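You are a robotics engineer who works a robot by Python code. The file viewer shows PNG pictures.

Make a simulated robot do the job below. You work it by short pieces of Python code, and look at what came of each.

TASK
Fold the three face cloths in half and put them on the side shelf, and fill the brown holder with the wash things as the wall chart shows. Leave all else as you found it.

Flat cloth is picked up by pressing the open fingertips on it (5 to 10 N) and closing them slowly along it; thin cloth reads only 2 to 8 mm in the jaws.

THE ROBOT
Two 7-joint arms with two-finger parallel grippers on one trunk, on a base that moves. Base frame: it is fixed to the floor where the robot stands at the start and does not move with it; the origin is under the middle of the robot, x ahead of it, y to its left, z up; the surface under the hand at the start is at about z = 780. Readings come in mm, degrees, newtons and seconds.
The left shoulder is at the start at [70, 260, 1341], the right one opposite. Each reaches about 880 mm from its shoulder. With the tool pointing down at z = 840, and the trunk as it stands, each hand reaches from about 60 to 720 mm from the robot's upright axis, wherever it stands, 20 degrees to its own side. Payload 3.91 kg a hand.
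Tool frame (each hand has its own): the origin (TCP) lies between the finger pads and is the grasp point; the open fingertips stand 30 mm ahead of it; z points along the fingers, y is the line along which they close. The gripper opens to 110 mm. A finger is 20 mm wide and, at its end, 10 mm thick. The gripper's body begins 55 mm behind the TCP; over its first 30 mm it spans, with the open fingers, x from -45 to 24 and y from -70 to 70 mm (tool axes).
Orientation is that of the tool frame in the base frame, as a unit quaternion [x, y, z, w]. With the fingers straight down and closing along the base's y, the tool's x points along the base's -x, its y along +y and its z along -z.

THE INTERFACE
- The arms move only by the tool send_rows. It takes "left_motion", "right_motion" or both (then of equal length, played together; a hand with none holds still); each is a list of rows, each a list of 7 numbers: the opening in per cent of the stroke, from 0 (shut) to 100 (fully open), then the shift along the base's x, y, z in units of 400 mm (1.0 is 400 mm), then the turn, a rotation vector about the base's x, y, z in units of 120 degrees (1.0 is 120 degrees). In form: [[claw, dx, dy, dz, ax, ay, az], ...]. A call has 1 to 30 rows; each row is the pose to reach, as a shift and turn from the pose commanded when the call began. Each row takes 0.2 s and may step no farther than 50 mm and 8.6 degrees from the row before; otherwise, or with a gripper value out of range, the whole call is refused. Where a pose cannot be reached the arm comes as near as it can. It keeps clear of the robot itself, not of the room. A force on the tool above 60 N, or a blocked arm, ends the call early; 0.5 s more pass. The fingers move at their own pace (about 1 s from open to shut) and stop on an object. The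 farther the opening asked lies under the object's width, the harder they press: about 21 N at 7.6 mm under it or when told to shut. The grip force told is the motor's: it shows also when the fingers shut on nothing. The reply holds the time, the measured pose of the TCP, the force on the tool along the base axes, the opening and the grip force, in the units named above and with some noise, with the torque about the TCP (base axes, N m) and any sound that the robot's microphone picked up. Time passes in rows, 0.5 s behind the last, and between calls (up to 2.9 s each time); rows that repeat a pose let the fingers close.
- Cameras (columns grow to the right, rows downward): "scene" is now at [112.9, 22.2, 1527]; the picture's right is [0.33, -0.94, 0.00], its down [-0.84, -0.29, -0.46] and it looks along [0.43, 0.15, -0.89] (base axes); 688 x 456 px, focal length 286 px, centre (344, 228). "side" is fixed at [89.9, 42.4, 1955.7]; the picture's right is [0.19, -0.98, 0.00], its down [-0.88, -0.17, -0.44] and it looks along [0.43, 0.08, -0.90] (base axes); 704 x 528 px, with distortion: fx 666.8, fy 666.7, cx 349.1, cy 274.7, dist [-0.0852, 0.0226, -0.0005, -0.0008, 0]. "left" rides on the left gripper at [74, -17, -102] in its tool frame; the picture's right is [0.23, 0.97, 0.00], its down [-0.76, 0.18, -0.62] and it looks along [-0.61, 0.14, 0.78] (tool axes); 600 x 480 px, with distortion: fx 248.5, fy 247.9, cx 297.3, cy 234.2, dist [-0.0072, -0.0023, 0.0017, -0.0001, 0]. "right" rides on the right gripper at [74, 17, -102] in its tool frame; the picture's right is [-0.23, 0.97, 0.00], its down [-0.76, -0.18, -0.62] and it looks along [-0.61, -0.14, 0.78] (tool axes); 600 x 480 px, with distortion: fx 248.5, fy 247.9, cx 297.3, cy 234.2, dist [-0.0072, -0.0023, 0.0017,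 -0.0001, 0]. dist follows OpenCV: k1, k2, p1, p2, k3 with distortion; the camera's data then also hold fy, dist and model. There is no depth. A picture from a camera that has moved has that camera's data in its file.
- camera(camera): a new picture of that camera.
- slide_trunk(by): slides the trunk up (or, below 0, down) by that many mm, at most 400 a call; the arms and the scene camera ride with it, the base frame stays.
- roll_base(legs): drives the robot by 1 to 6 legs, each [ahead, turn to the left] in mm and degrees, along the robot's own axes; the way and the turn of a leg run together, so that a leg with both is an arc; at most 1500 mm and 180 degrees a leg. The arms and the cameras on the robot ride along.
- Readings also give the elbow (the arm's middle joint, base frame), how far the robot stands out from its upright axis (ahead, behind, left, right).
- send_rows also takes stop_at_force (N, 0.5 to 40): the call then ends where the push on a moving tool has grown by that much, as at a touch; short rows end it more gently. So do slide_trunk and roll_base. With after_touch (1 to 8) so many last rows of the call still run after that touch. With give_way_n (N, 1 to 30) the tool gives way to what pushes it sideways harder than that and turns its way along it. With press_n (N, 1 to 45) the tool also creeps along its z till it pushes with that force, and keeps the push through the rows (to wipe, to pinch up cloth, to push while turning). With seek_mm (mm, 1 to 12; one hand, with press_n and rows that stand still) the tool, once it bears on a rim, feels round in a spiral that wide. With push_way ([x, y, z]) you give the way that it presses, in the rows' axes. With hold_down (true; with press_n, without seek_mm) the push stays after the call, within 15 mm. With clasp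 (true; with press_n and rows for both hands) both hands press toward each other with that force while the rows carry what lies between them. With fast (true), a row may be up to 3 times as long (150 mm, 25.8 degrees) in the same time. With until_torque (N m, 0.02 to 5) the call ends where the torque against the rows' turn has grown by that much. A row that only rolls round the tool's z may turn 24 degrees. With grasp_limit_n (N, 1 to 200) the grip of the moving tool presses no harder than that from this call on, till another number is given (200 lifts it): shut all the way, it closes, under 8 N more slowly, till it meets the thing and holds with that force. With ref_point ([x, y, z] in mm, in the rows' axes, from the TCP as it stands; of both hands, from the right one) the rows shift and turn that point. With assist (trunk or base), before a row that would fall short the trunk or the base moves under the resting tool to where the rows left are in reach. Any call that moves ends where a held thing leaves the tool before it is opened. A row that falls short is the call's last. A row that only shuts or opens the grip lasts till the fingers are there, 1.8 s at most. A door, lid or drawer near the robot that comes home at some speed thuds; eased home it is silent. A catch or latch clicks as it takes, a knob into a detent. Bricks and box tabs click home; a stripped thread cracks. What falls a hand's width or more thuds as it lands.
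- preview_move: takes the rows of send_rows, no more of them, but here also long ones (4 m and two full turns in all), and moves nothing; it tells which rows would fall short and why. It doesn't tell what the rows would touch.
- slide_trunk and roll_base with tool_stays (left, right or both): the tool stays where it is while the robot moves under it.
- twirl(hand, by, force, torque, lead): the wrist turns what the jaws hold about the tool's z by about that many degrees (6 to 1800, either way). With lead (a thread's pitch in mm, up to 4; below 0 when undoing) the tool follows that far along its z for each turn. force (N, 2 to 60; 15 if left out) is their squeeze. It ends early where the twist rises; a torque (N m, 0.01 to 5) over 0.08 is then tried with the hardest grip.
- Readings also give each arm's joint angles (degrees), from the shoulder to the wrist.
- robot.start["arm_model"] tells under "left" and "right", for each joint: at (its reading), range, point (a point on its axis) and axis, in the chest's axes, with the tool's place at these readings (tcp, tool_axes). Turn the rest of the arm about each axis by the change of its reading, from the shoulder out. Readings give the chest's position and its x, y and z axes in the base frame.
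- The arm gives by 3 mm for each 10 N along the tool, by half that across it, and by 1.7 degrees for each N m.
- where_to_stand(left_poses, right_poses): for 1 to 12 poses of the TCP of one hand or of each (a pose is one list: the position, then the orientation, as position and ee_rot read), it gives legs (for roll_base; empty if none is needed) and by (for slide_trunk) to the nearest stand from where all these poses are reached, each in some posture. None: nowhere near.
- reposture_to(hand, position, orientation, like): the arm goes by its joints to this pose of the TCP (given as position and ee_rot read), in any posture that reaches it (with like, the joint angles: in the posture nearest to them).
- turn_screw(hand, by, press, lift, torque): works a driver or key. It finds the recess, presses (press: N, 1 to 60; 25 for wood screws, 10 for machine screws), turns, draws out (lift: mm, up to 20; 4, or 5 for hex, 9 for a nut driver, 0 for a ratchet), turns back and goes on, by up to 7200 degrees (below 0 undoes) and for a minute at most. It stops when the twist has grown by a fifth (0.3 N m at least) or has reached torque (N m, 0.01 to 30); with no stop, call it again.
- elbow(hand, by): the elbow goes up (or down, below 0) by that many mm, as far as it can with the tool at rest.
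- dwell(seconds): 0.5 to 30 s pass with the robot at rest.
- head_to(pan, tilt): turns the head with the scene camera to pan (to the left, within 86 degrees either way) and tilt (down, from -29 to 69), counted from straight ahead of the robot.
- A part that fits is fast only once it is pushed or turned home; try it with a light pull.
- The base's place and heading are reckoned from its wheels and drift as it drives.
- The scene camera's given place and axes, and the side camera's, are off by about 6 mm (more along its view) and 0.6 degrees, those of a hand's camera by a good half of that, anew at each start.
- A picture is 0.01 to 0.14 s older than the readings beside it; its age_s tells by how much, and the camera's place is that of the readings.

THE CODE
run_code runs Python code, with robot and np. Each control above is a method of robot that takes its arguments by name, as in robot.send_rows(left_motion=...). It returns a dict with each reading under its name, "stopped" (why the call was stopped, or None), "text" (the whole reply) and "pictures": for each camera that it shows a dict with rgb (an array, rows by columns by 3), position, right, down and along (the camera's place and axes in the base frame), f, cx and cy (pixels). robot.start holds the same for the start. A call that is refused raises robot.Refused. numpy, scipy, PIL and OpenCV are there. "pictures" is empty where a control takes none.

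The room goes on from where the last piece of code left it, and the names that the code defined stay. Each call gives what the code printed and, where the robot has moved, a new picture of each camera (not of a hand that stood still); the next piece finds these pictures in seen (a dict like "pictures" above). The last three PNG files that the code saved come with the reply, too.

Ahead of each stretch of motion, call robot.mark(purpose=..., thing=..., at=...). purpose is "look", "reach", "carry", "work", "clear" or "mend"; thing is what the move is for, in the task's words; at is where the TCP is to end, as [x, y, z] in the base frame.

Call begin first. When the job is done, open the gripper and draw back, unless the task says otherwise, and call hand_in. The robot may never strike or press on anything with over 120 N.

Request:
begin()

```text
The code runs in /workdir/runs/start0.
clock: 0.0
left_position: [398.7, 454.7, 1045.7]
left_ee_rot: [0.0, 1.0, 0.0, 0.0]
left_wrist_force: [0.0, 0.0, 0.0]
left_wrist_torque: [0.0, 0.0, 0.0]
left_opening: 110.0
left_gripper_force: 0.1
left_joint angles: [-49.7, 123.8, 20.1, 120.3, -50.1, 2.3, 141.6]
left_elbow: [256.0, 569.0, 1461.0]
right_position: [456.4, 26.6, 1073.1]
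right_ee_rot: [-0.001, 1.0, 0.0, 0.001]
right_wrist_force: [0.0, 0.0, 0.0]
right_wrist_torque: [0.0, 0.0, 0.0]
right_opening: 110.0
right_gripper_force: 0.1
right_joint angles: [117.1, -12.1, -129.6, 99.4, -41.6, 19.4, -159.5]
right_elbow: [404.0, -157.0, 1490.0]
trunk travel left (down, up): [-851.0, 89.0]
robot x, y, heading: [-1.8, -0.2, 0.0]
stands out: [500.0, 280.0, 650.0, 330.0]
chest position: [0.3, 0.3, 1341.2]
chest axes: [[1.0, 0.0, -0.0002], [0.0, 1.0, -0.0002], [0.0002, 0.0002, 1.0]]
head pan, tilt: [19.2, 62.6]
at 0 s; pictures: scene, right, left, side
```

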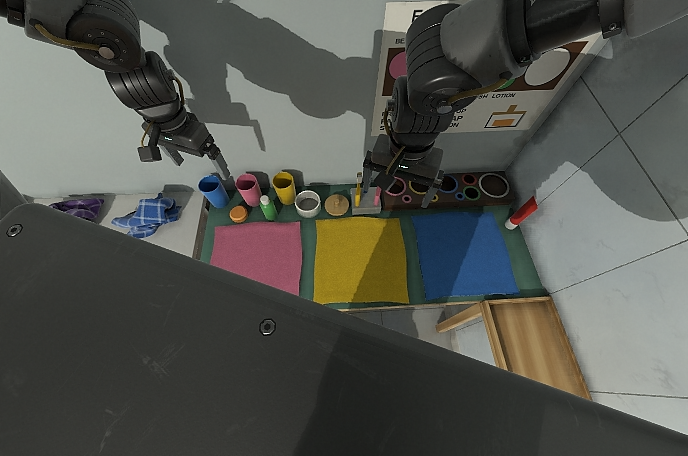

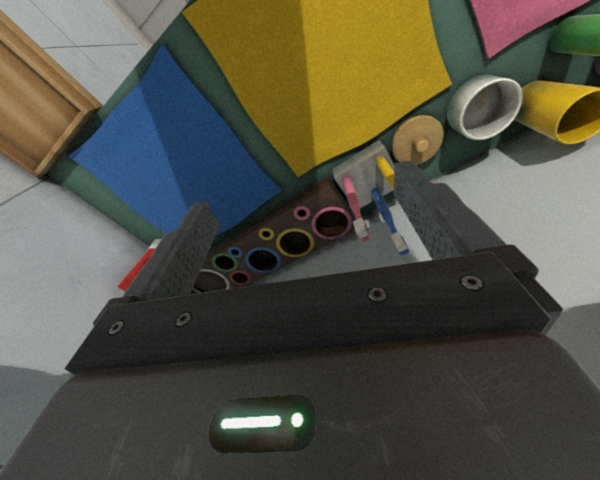

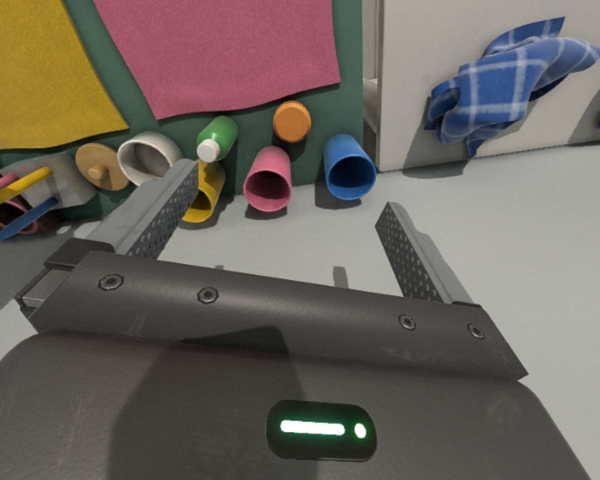

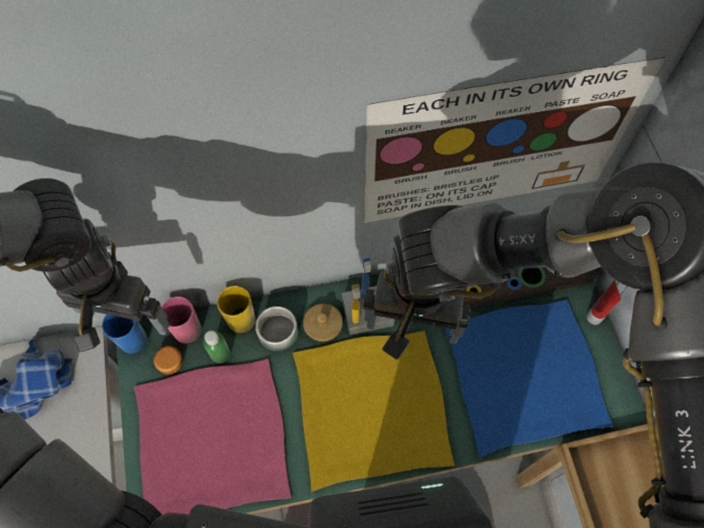

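```python
import cv2, json
from PIL import Image
S=robot.start
print(S.keys())
for k,v in S['pictures'].items():
    print(k,{a:(b if a!='rgb' else b.shape) for a,b in v.items()})
print(S['arm_model'])
def crop(p,box,sc,name):
    im=p['rgb'] if isinstance(p,dict) else p
    x0,y0,x1,y1=box
    c=cv2.resize(im[y0:y1,x0:x1],None,fx=sc,fy=sc,interpolation=cv2.INTER_CUBIC)
    Image.fromarray(c).save(name)
crop(S['pictures']['side'],(350,40,690,240),4,'a.png')
crop(S['pictures']['side'],(90,230,420,420),4,'b.png')
crop(S['pictures']['scene'],(180,150,600,400),3,'c.png')
print([m for m in dir(robot) if not m.startswith('_')])
```

```text
dict_keys(['stopped', 'text', 'clock', 'left_position', 'left_ee_rot', 'left_wrist_force', 'left_wrist_torque', 'left_opening', 'left_gripper_force', 'left_joint angles', 'left_elbow', 'right_position', 'right_ee_rot', 'right_wrist_force', 'right_wrist_torque', 'right_opening', 'right_gripper_force', 'right_joint angles', 'right_elbow', 'trunk travel left (down, up)', 'robot x, y, heading', 'stands out', 'chest position', 'chest axes', 'head pan, tilt', 'pictures', 'arm_model'])
scene {'position': array([ 112.9,   22.2, 1527. ]), 'right': array([ 3.286e-01, -9.445e-01,  2.000e-04]), 'down': array([-0.8385, -0.2918, -0.4602]), 'along': array([ 0.4347,  0.1511, -0.8878]), 'f': 286.1, 'cx': 344.0, 'cy': 228.0, 'age_s': 0.045, 'rgb': (456, 688, 3)}
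right {'position': array([ 383.2,   43.9, 1174.9]), 'right': array([ 2.248e-01,  9.744e-01, -6.000e-04]), 'down': array([ 0.7604, -0.1751,  0.6255]), 'along': array([ 0.6093, -0.1411, -0.7802]), 'f': 248.5, 'cx': 297.3, 'cy': 234.2, 'fy': 247.9, 'dist': array([-0.0072, -0.0023,  0.0017, -0.0001,  0.    ]), 'model': 'radial', 'age_s': 0.024, 'rgb': (480, 600, 3)}
left {'position': array([ 324.1,  437.2, 1147.5]), 'right': array([-2.289e-01,  9.734e-01, -6.000e-04]), 'down': array([0.7603, 0.1792, 0.6244]), 'along': array([ 0.6079,  0.1425, -0.7812]), 'f': 248.5, 'cx': 297.3, 'cy': 234.2, 'fy': 247.9, 'dist': array([-0.0072, -0.0023,  0.0017, -0.0001,  0.    ]), 'model': 'radial', 'age_s': 0.043, 'rgb': (480, 600, 3)}
side {'position': array([  89.9,   42.4, 1955.7]), 'right': array([ 0.1878, -0.9822,  0.    ]), 'down': array([-0.8832, -0.1689, -0.4375]), 'along': array([ 0.4297,  0.0822, -0.8992]), 'f': 666.8, 'cx': 349.1, 'cy': 274.7, 'fy': 666.7, 'dist': array([-0.0852,  0.0226, -0.0005, -0.0008,  0.    ]), 'model': 'radial', 'age_s': 0.056, 'rgb': (528, 704, 3)}
{'left': {'at': [-49.7, 123.78, 20.08, 120.35, -50.12, 2.34, 141.59], 'range': [[-66.0, 170.0], [-23.0, 147.0], [-147.0, 147.0], [2.0, 144.0], [-84.0, 84.0], [-115.0, 115.0], [-172.0, 172.0]], 'point': [[69.7, 187.5, 0.1], [69.7, 259.8, 0.1], [117.9, 354.2, 41.0], [255.8, 568.4, 119.8], [395.6, 452.0, -27.5], [398.1, 454.0, -105.0], [398.2, 454.1, -160.0]], 'axis': [[0.0, -1.0, -0.0002], [0.6469, 0.0002, -0.7626], [-0.424, -0.8311, -0.3599], [-0.3732, 0.5224, -0.7667], [-0.7828, -0.6208, -0.042], [-0.6214, 0.7835, 0.0001], [-0.0008, -0.0007, 1.0]], 'slides': [False, False, False, False, False, False, False], 'tcp': [398.3, 454.2, -295.0], 'tool_axes': [[-1.0, -0.0001, -0.0008], [-0.0001, 1.0, 0.0007], [0.0008,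 0.0007, -1.0]]}, 'right': {'at': [117.09, -12.14, -129.62, 99.44, -41.57, 19.43, -159.52], 'range': [[-66.0, 170.0], [-23.0, 147.0], [-147.0, 147.0], [2.0, 144.0], [-84.0, 84.0], [-115.0, 115.0], [-172.0, 172.0]], 'point': [[69.7, -188.1, 0.0], [69.7, -260.5, 0.0], [168.5, -236.6, 50.6], [403.6, -157.6, 148.7], [431.3, 17.1, -4.7], [455.6, 26.1, -77.8], [455.7, 26.1, -132.8]], 'axis': [[0.0, -1.0, -0.0002], [0.4556, 0.0002, -0.8902], [0.8703, 0.2103, 0.4455], [-0.4704, 0.6233, 0.6247], [0.8825, 0.331, 0.3342], [-0.3509, 0.9364, -0.0009], [0.0019, -0.0003, -1.0]], 'slides': [False, False, False, False, False, False, False], 'tcp': [456.0, 26.1, -267.8], 'tool_axes': [[-1.0, -0.0011, -0.0019], [-0.0011, 1.0, -0.0003], [0.0019, -0.0003, -1.0]]}}
['Refused', 'start']
at 0 s; pictures: a.png, b.png, c.png
```

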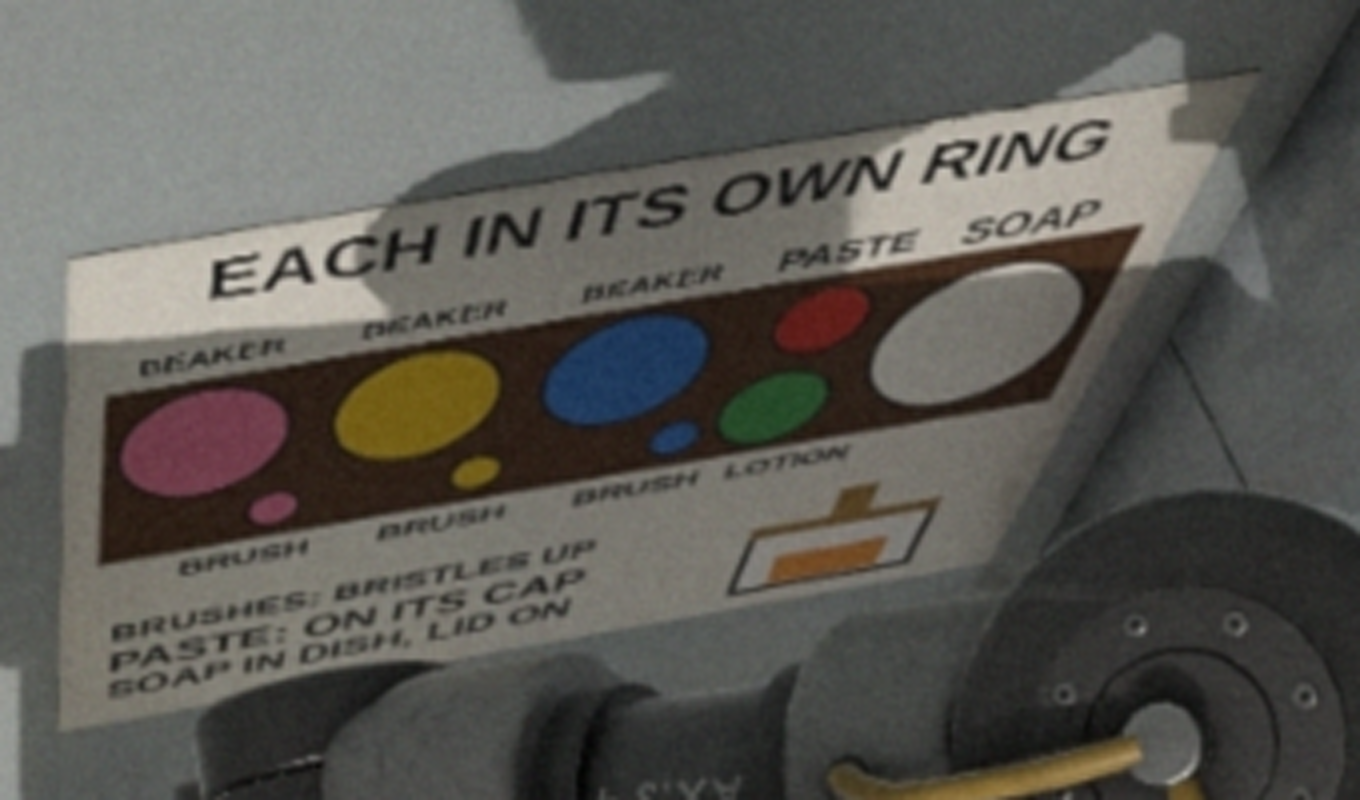

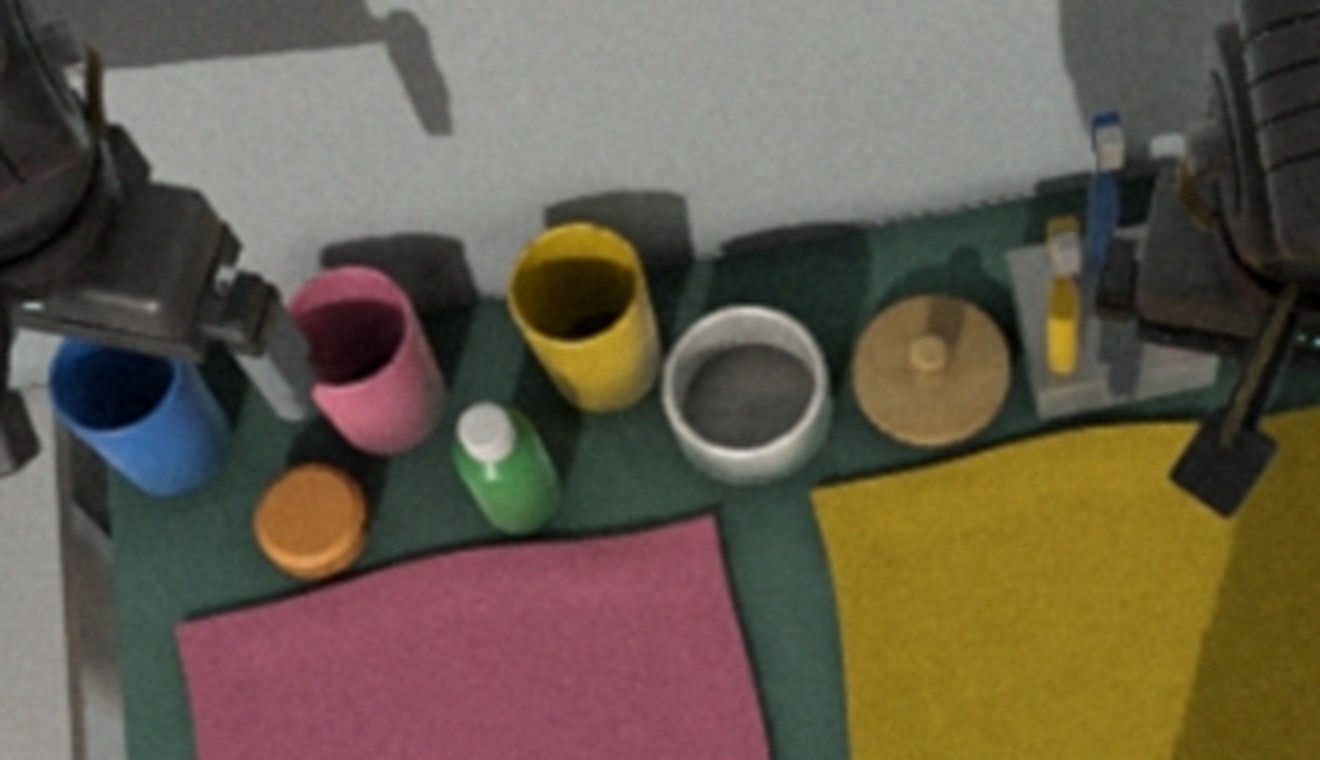

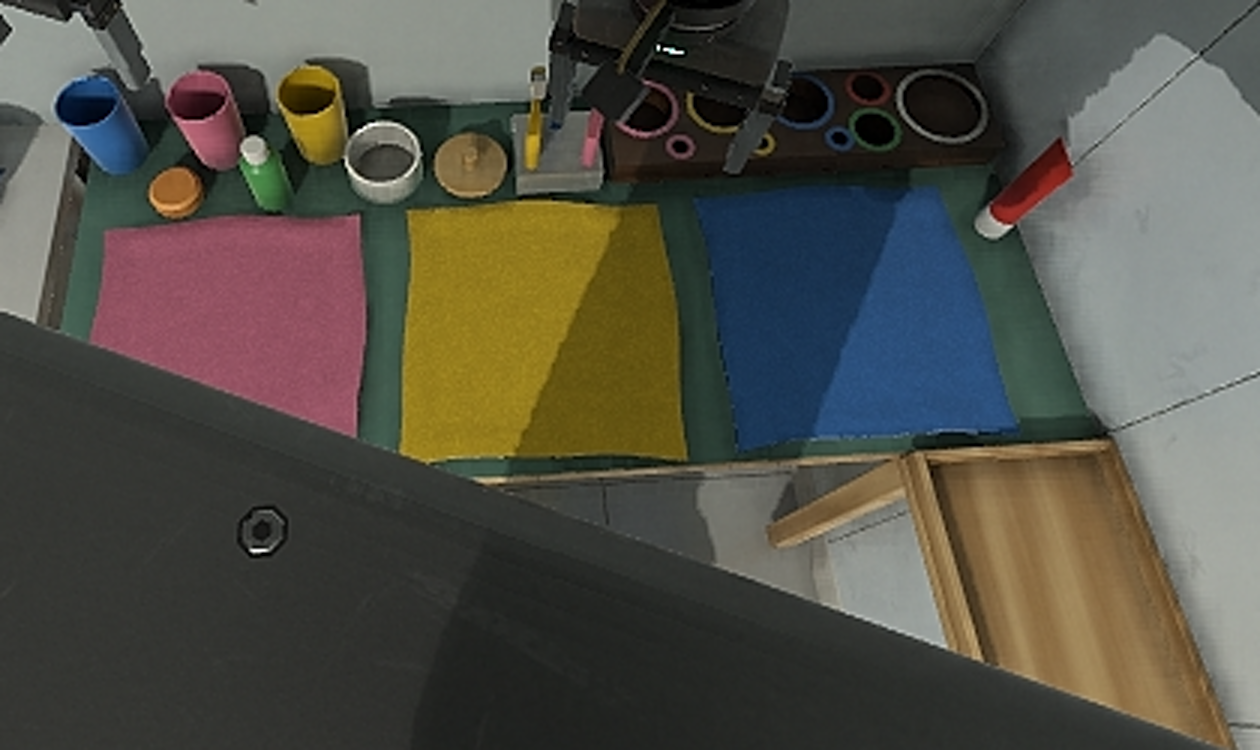

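```python
from scipy.spatial.transform import Rotation as Rot
from scipy.optimize import least_squares
np.set_printoptions(precision=1,suppress=True,linewidth=150)
def Kd(p):
    K=np.array([[p['f'],0,p['cx']],[0,p.get('fy',p['f']),p['cy']],[0,0,1.]])
    return K,np.array(p.get('dist',np.zeros(5)),float)
def Rc(p): return np.array([p['right'],p['down'],p['along']],float)
def proj(p,P):
    P=np.atleast_2d(np.array(P,float)); K,d=Kd(p)
    c=(P-p['position'])@Rc(p).T
    x=c[:,0]/c[:,2]; y=c[:,1]/c[:,2]; r2=x*x+y*y
    k=1+d[0]*r2+d[1]*r2**2+d[4]*r2**3
    xd=x*k+2*d[2]*x*y+d[3]*(r2+2*x*x); yd=y*k+d[2]*(r2+2*y*y)+2*d[3]*x*y
    o=np.c_[K[0,0]*xd+K[0,2],K[1,1]*yd+K[1,2]]
    o[(c[:,2]<=1)|(r2>5)]=-1e4
    return o
def ray(p,uv):
    K,d=Kd(p)
    n=cv2.undistortPoints(np.array([[uv]],float),K,d)[0,0]
    v=Rc(p).T@np.array([n[0],n[1],1.]); return v/np.linalg.norm(v)
def onz(p,uv,z):
    v=ray(p,uv); o=np.array(p['position']); return o+v*(z-o[2])/v[2]
def tri(*obs):
    A=np.zeros((3,3));b=np.zeros(3)
    for p,uv in obs:
        v=ray(p,uv);M=np.eye(3)-np.outer(v,v);A+=M;b+=M@p['position']
    X=np.linalg.solve(A,b)
    return X,[float(np.round(np.linalg.norm(proj(p,X)[0]-uv),1)) for p,uv in obs]
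def ortho(p,z,xr,yr,s=1.0,name=None,grid=50):
    xs=np.arange(xr[1],xr[0],-1/s); ys=np.arange(yr[1],yr[0],-1/s)
    X,Y=np.meshgrid(xs,ys,indexing='ij')
    uv=proj(p,np.c_[X.ravel(),Y.ravel(),np.full(X.size,z)]).astype(np.float32).reshape(X.shape+(2,))
    im=cv2.remap(p['rgb'],uv[...,0],uv[...,1],cv2.INTER_CUBIC)
    if grid:
        im=im.copy();ov=im.copy()
        for x in range(int(np.ceil(xr[0]/grid))*grid,xr[1],grid):
            r=int((xr[1]-x)*s);cv2.line(ov,(0,r),(im.shape[1],r),(255,255,255),1);cv2.putText(im,str(x),(2,r-2),0,0.4,(255,0,0),1);cv2.putText(ov,str(x),(2,r-2),0,0.4,(255,0,0),1)
        for y in range(int(np.ceil(yr[0]/grid))*grid,yr[1],grid):
            c=int((yr[1]-y)*s);cv2.line(ov,(c,0),(c,im.shape[0]),(255,255,255),1);cv2.putText(im,str(y),(c+2,12),0,0.4,(255,0,0),1);cv2.putText(ov,str(y),(c+2,12),0,0.4,(255,0,0),1)
        im=cv2.addWeighted(im,0.75,ov,0.25,0)
    if name: Image.fromarray(im).save(name)
    return im
P0=S['pictures']
ortho(P0['side'],780,(-100,750),(-750,750),1.0,'a.png');
ortho(P0['scene'],780,(-100,750),(-750,750),1.0,'b.png');
for nm,a,b in [('pink TL',(90+178/4,230+625/4),(180+105/3,150+231/3)),('pink TR',(90+716/4,230+515/4),(180+360/3,150+214/3)),('yel TL',(90+812/4,230+490/4),(180+409/3,150+210/3)),('yel BR',(454,466),(180+687/3,150+459/3)),('blue BL',(479,459),(180+738/3,150+451/3)),('blue BR',(612,427),(180+1018/3,150+428/3)),('shelf corner',(566,444),(180+905/3,150+455/3))]:
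    print(nm,tri((P0['side'],a),(P0['scene'],b)),onz(P0['side'],a,780),onz(P0['scene'],b,780))
```

```text
pink TL (array([340.3, 472.1, 836.3]), [1.1, 0.7]) [354.7 493.1 780. ] [356.9 509.4 780. ]
pink TR (array([428.9, 253.4, 848.7]), [2.9, 1.8]) [453.8 263.  780. ] [456.7 280.4 780. ]
yel TL (array([453.2, 217. , 835.1]), [2.6, 1.6]) [474.2 222.1 780. ] [476.9 236.1 780. ]
yel BR (array([323.1, -88.7, 789.4]), [5.1, 3.6]) [323.2 -98.4 780. ] [327.4 -81.5 780. ]
blue BL (array([ 347.8, -132.1,  772.8]), [5.6, 3.9]) [ 343.1 -139.9  780. ] [ 348.6 -121.7  780. ]
blue BR (array([ 461. , -377.8,  738.6]), [5.8, 4.2]) [ 441.7 -370.7  780. ] [ 449.3 -349.7  780. ]
shelf corner (array([ 442.3, -323.7,  630.1]), [5.6, 3.9]) [ 396.6 -289.7  780. ] [ 392.7 -258.8  780. ]
at 0 s; pictures: a.png, b.png
```

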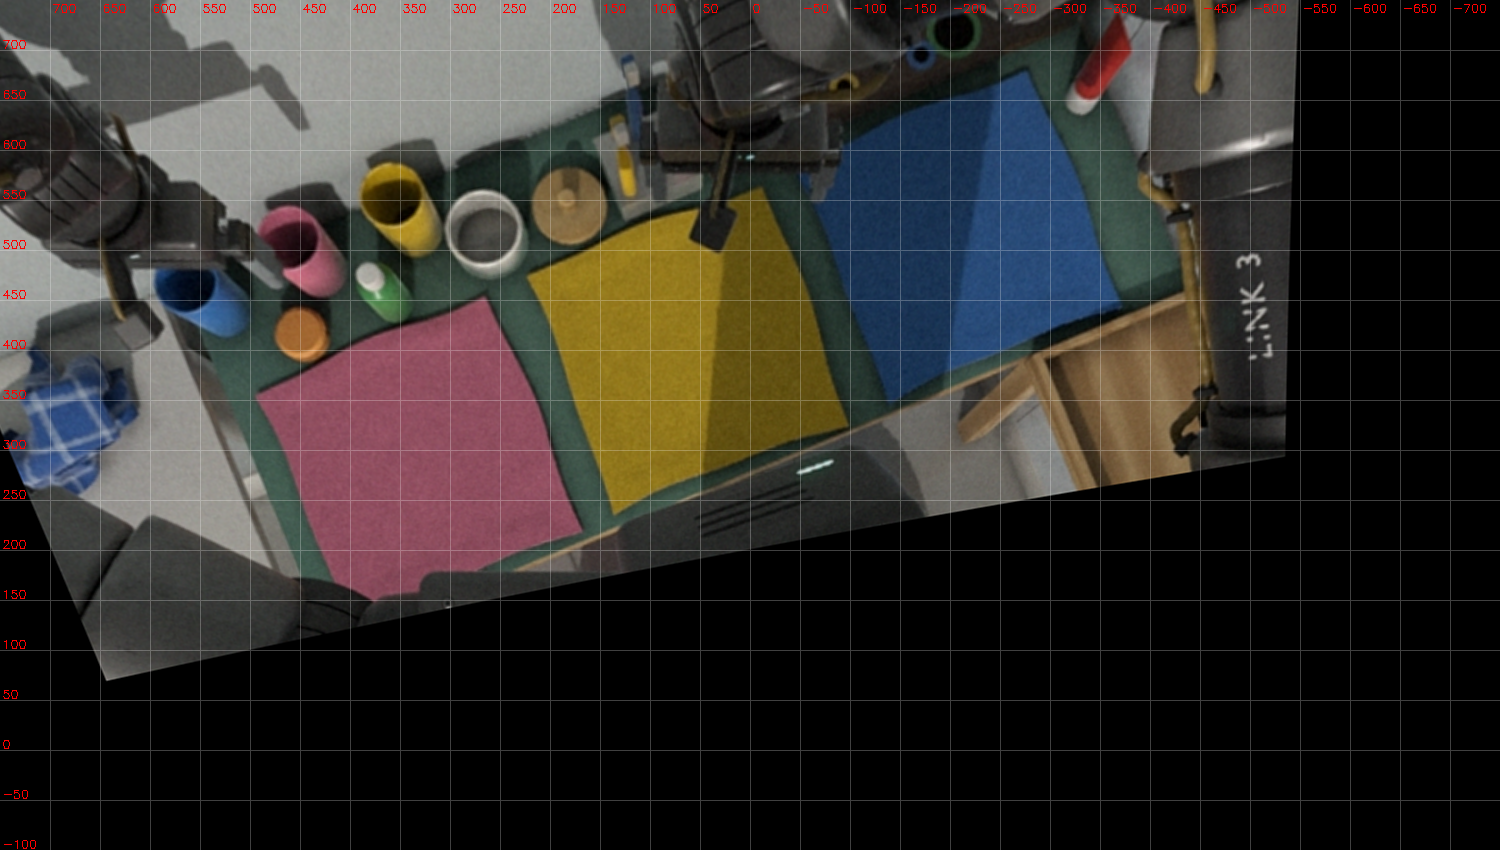

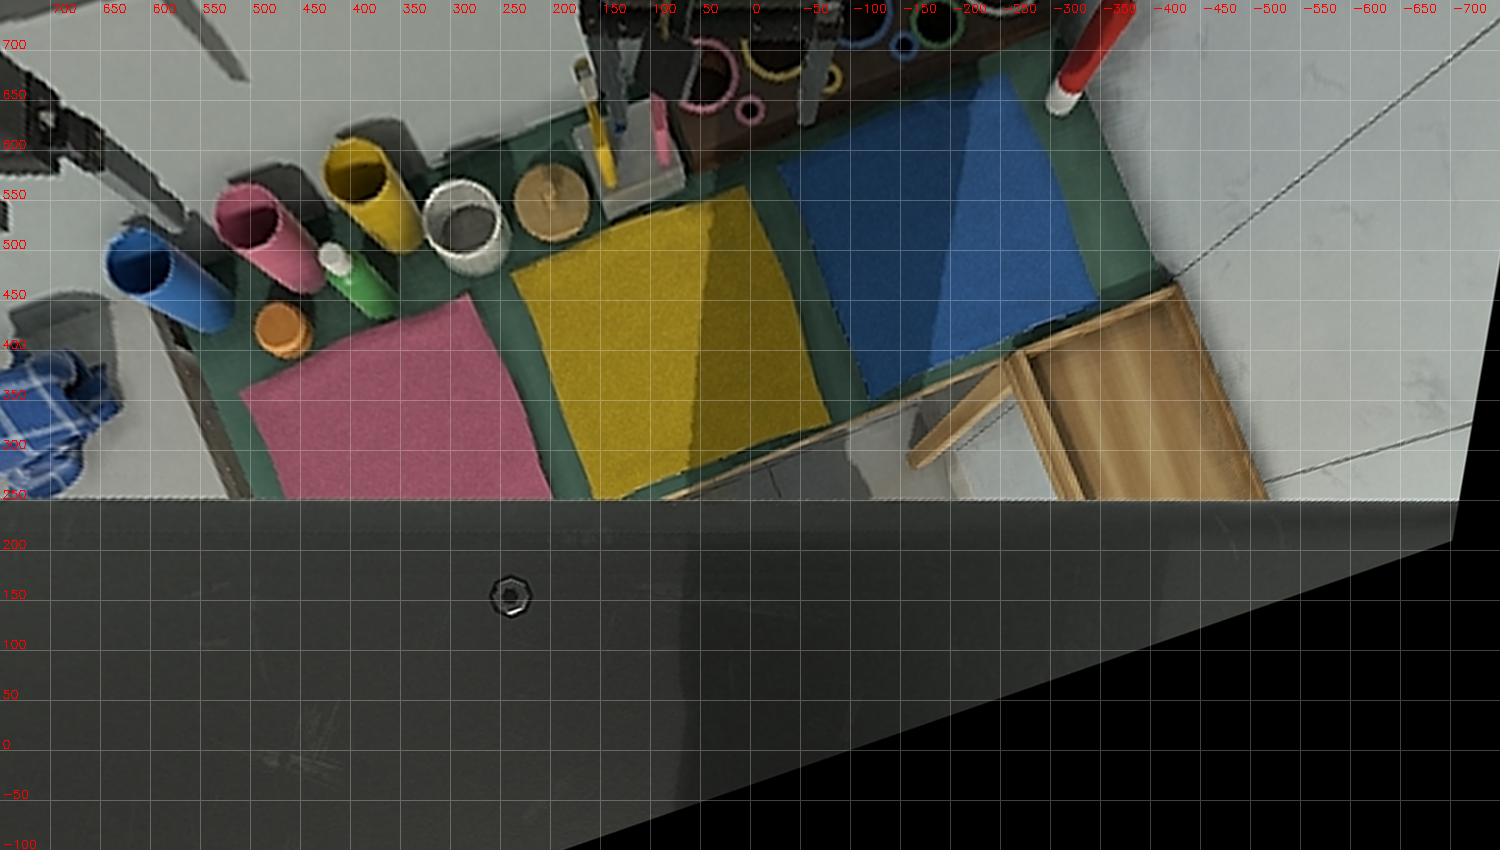

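```python
def avgpic(name,n=6):
    ps=[robot.camera(camera=name)['pictures'][name] for _ in range(n)]
    p=dict(ps[-1]); p['rgb']=np.clip(np.mean([q['rgb'].astype(float) for q in ps],0),0,255).astype(np.uint8); return p
A0={k:avgpic(k,4) for k in ['scene','side','left','right']}
def cropg(p,box,sc,name,step=20,gam=1.0,pts=None):
    im=p['rgb'] if isinstance(p,dict) else p
    x0,y0,x1,y1=box
    M=np.array([[sc,0,-x0*sc],[0,sc,-y0*sc]],float)
    c=cv2.warpAffine(im,M,(int((x1-x0)*sc),int((y1-y0)*sc)),flags=cv2.INTER_CUBIC)
    if gam!=1: c=(255*(c/255.)**gam).astype(np.uint8)
    c=np.ascontiguousarray(c)
    for x in range(int(np.ceil(x0/step))*step,x1,step):
        cv2.line(c,(int((x-x0)*sc),0),(int((x-x0)*sc),6),(255,0,0),1);cv2.putText(c,str(x),(int((x-x0)*sc)-10,18),0,0.4,(255,0,0),1)
    for y in range(int(np.ceil(y0/step))*step,y1,step):
        cv2.line(c,(0,int((y-y0)*sc)),(6,int((y-y0)*sc)),(255,0,0),1);cv2.putText(c,str(y),(8,int((y-y0)*sc)+4),0,0.4,(255,0,0),1)
    if pts is not None:
        for u,v in pts:
            if abs(u)<5e3: cv2.circle(c,(int(round((u-x0)*sc)),int(round((v-y0)*sc))),1,(0,255,255),-1)
    if name: Image.fromarray(c).save(name)
    return c
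cropg(A0['right'],(0,0,330,310),4,'a.png',gam=0.7);
cropg(A0['right'],(270,0,600,290),4,'b.png',gam=0.7);
cropg(A0['left'],(0,0,400,260),4,'c.png',gam=0.8);
```

```text
at 0 s; pictures: a.png, b.png, c.png
```

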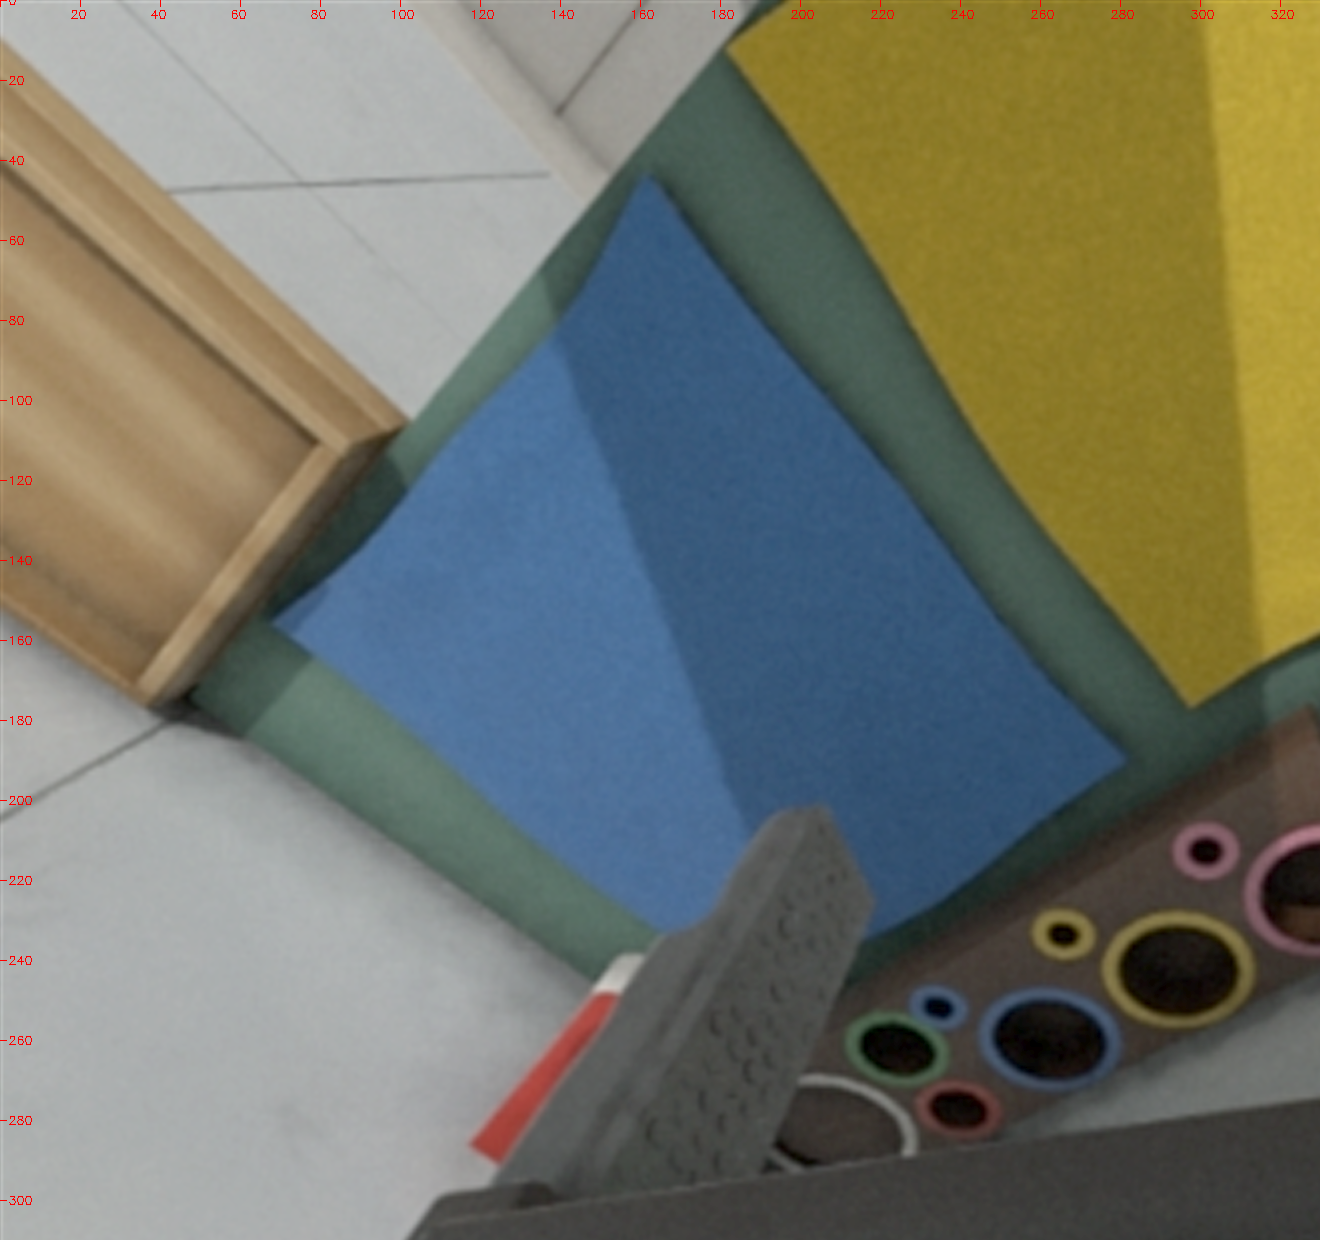

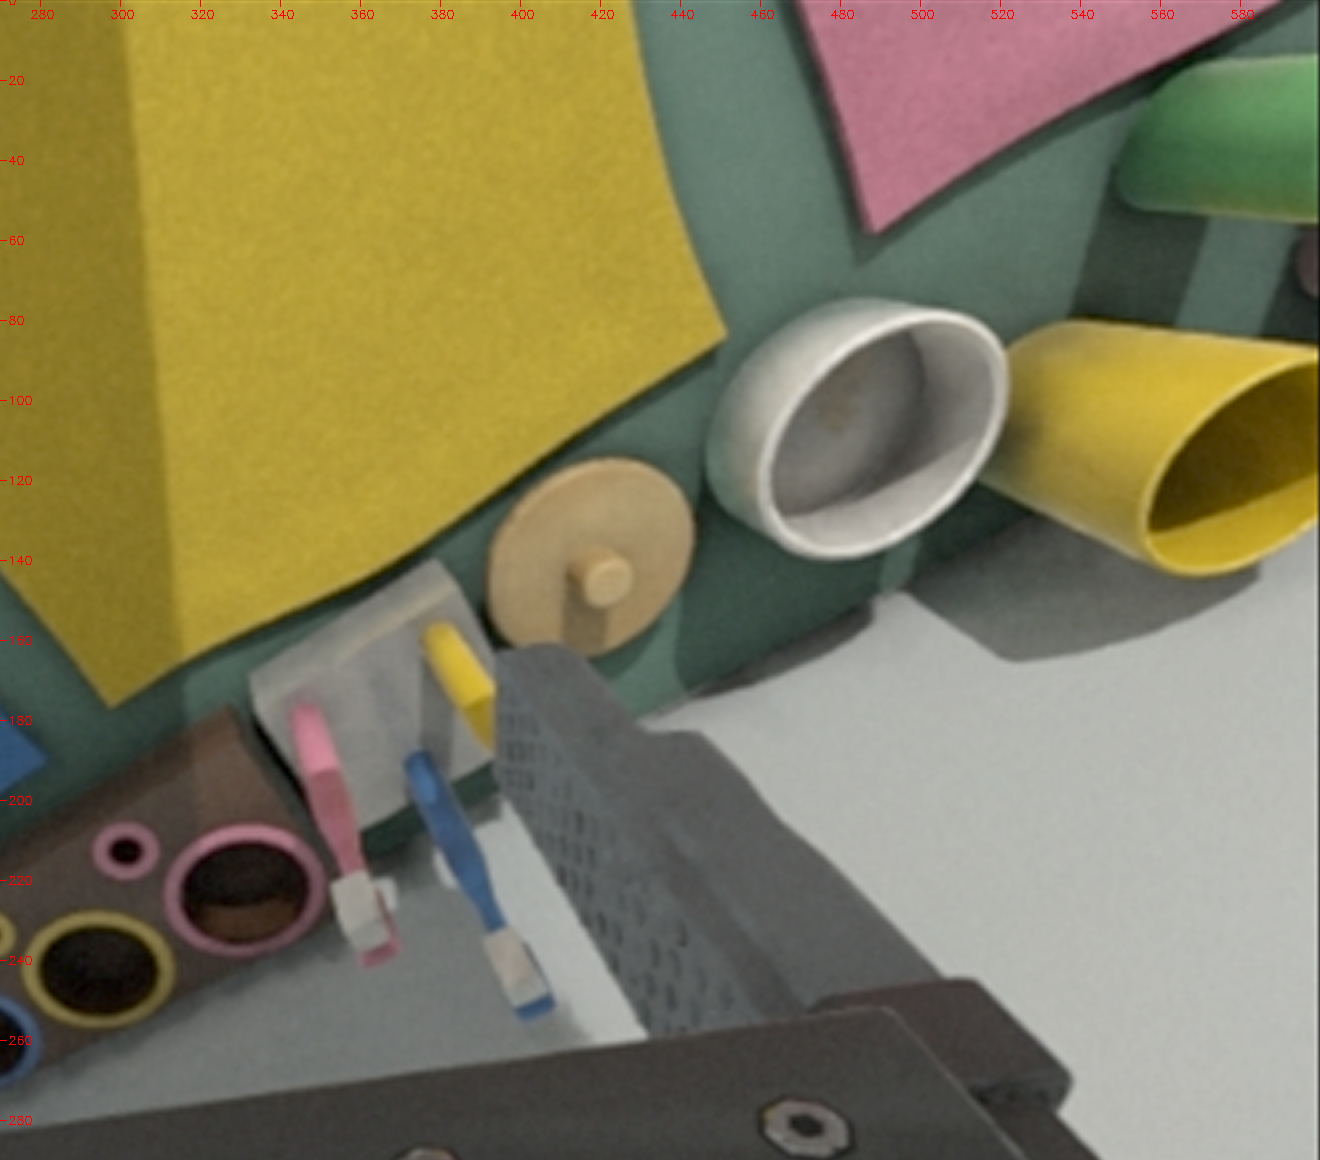

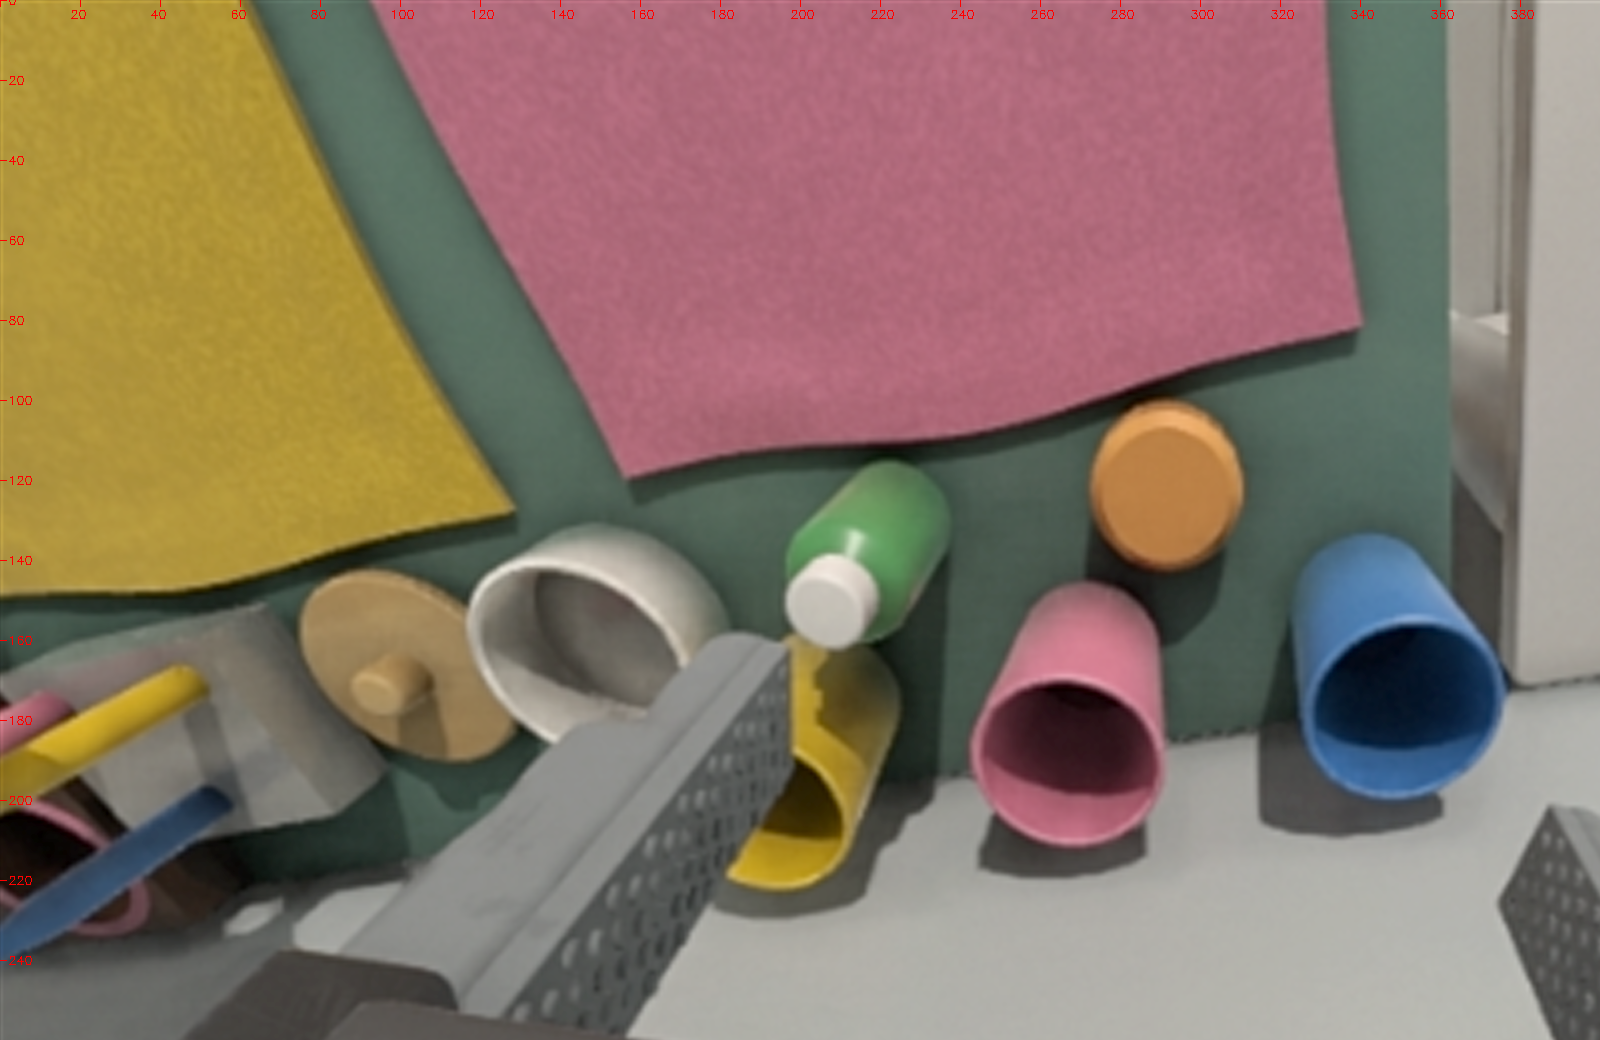

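```python
cropg(A0['scene'],(190,160,390,310),7,'a.png',step=10,gam=0.7);
cropg(A0['scene'],(370,160,570,320),7,'b.png',step=10,gam=0.6);
cropg(A0['side'],(280,240,660,510),4,'c.png',gam=0.6);
```

```text
at 0 s; pictures: a.png, b.png, c.png
```

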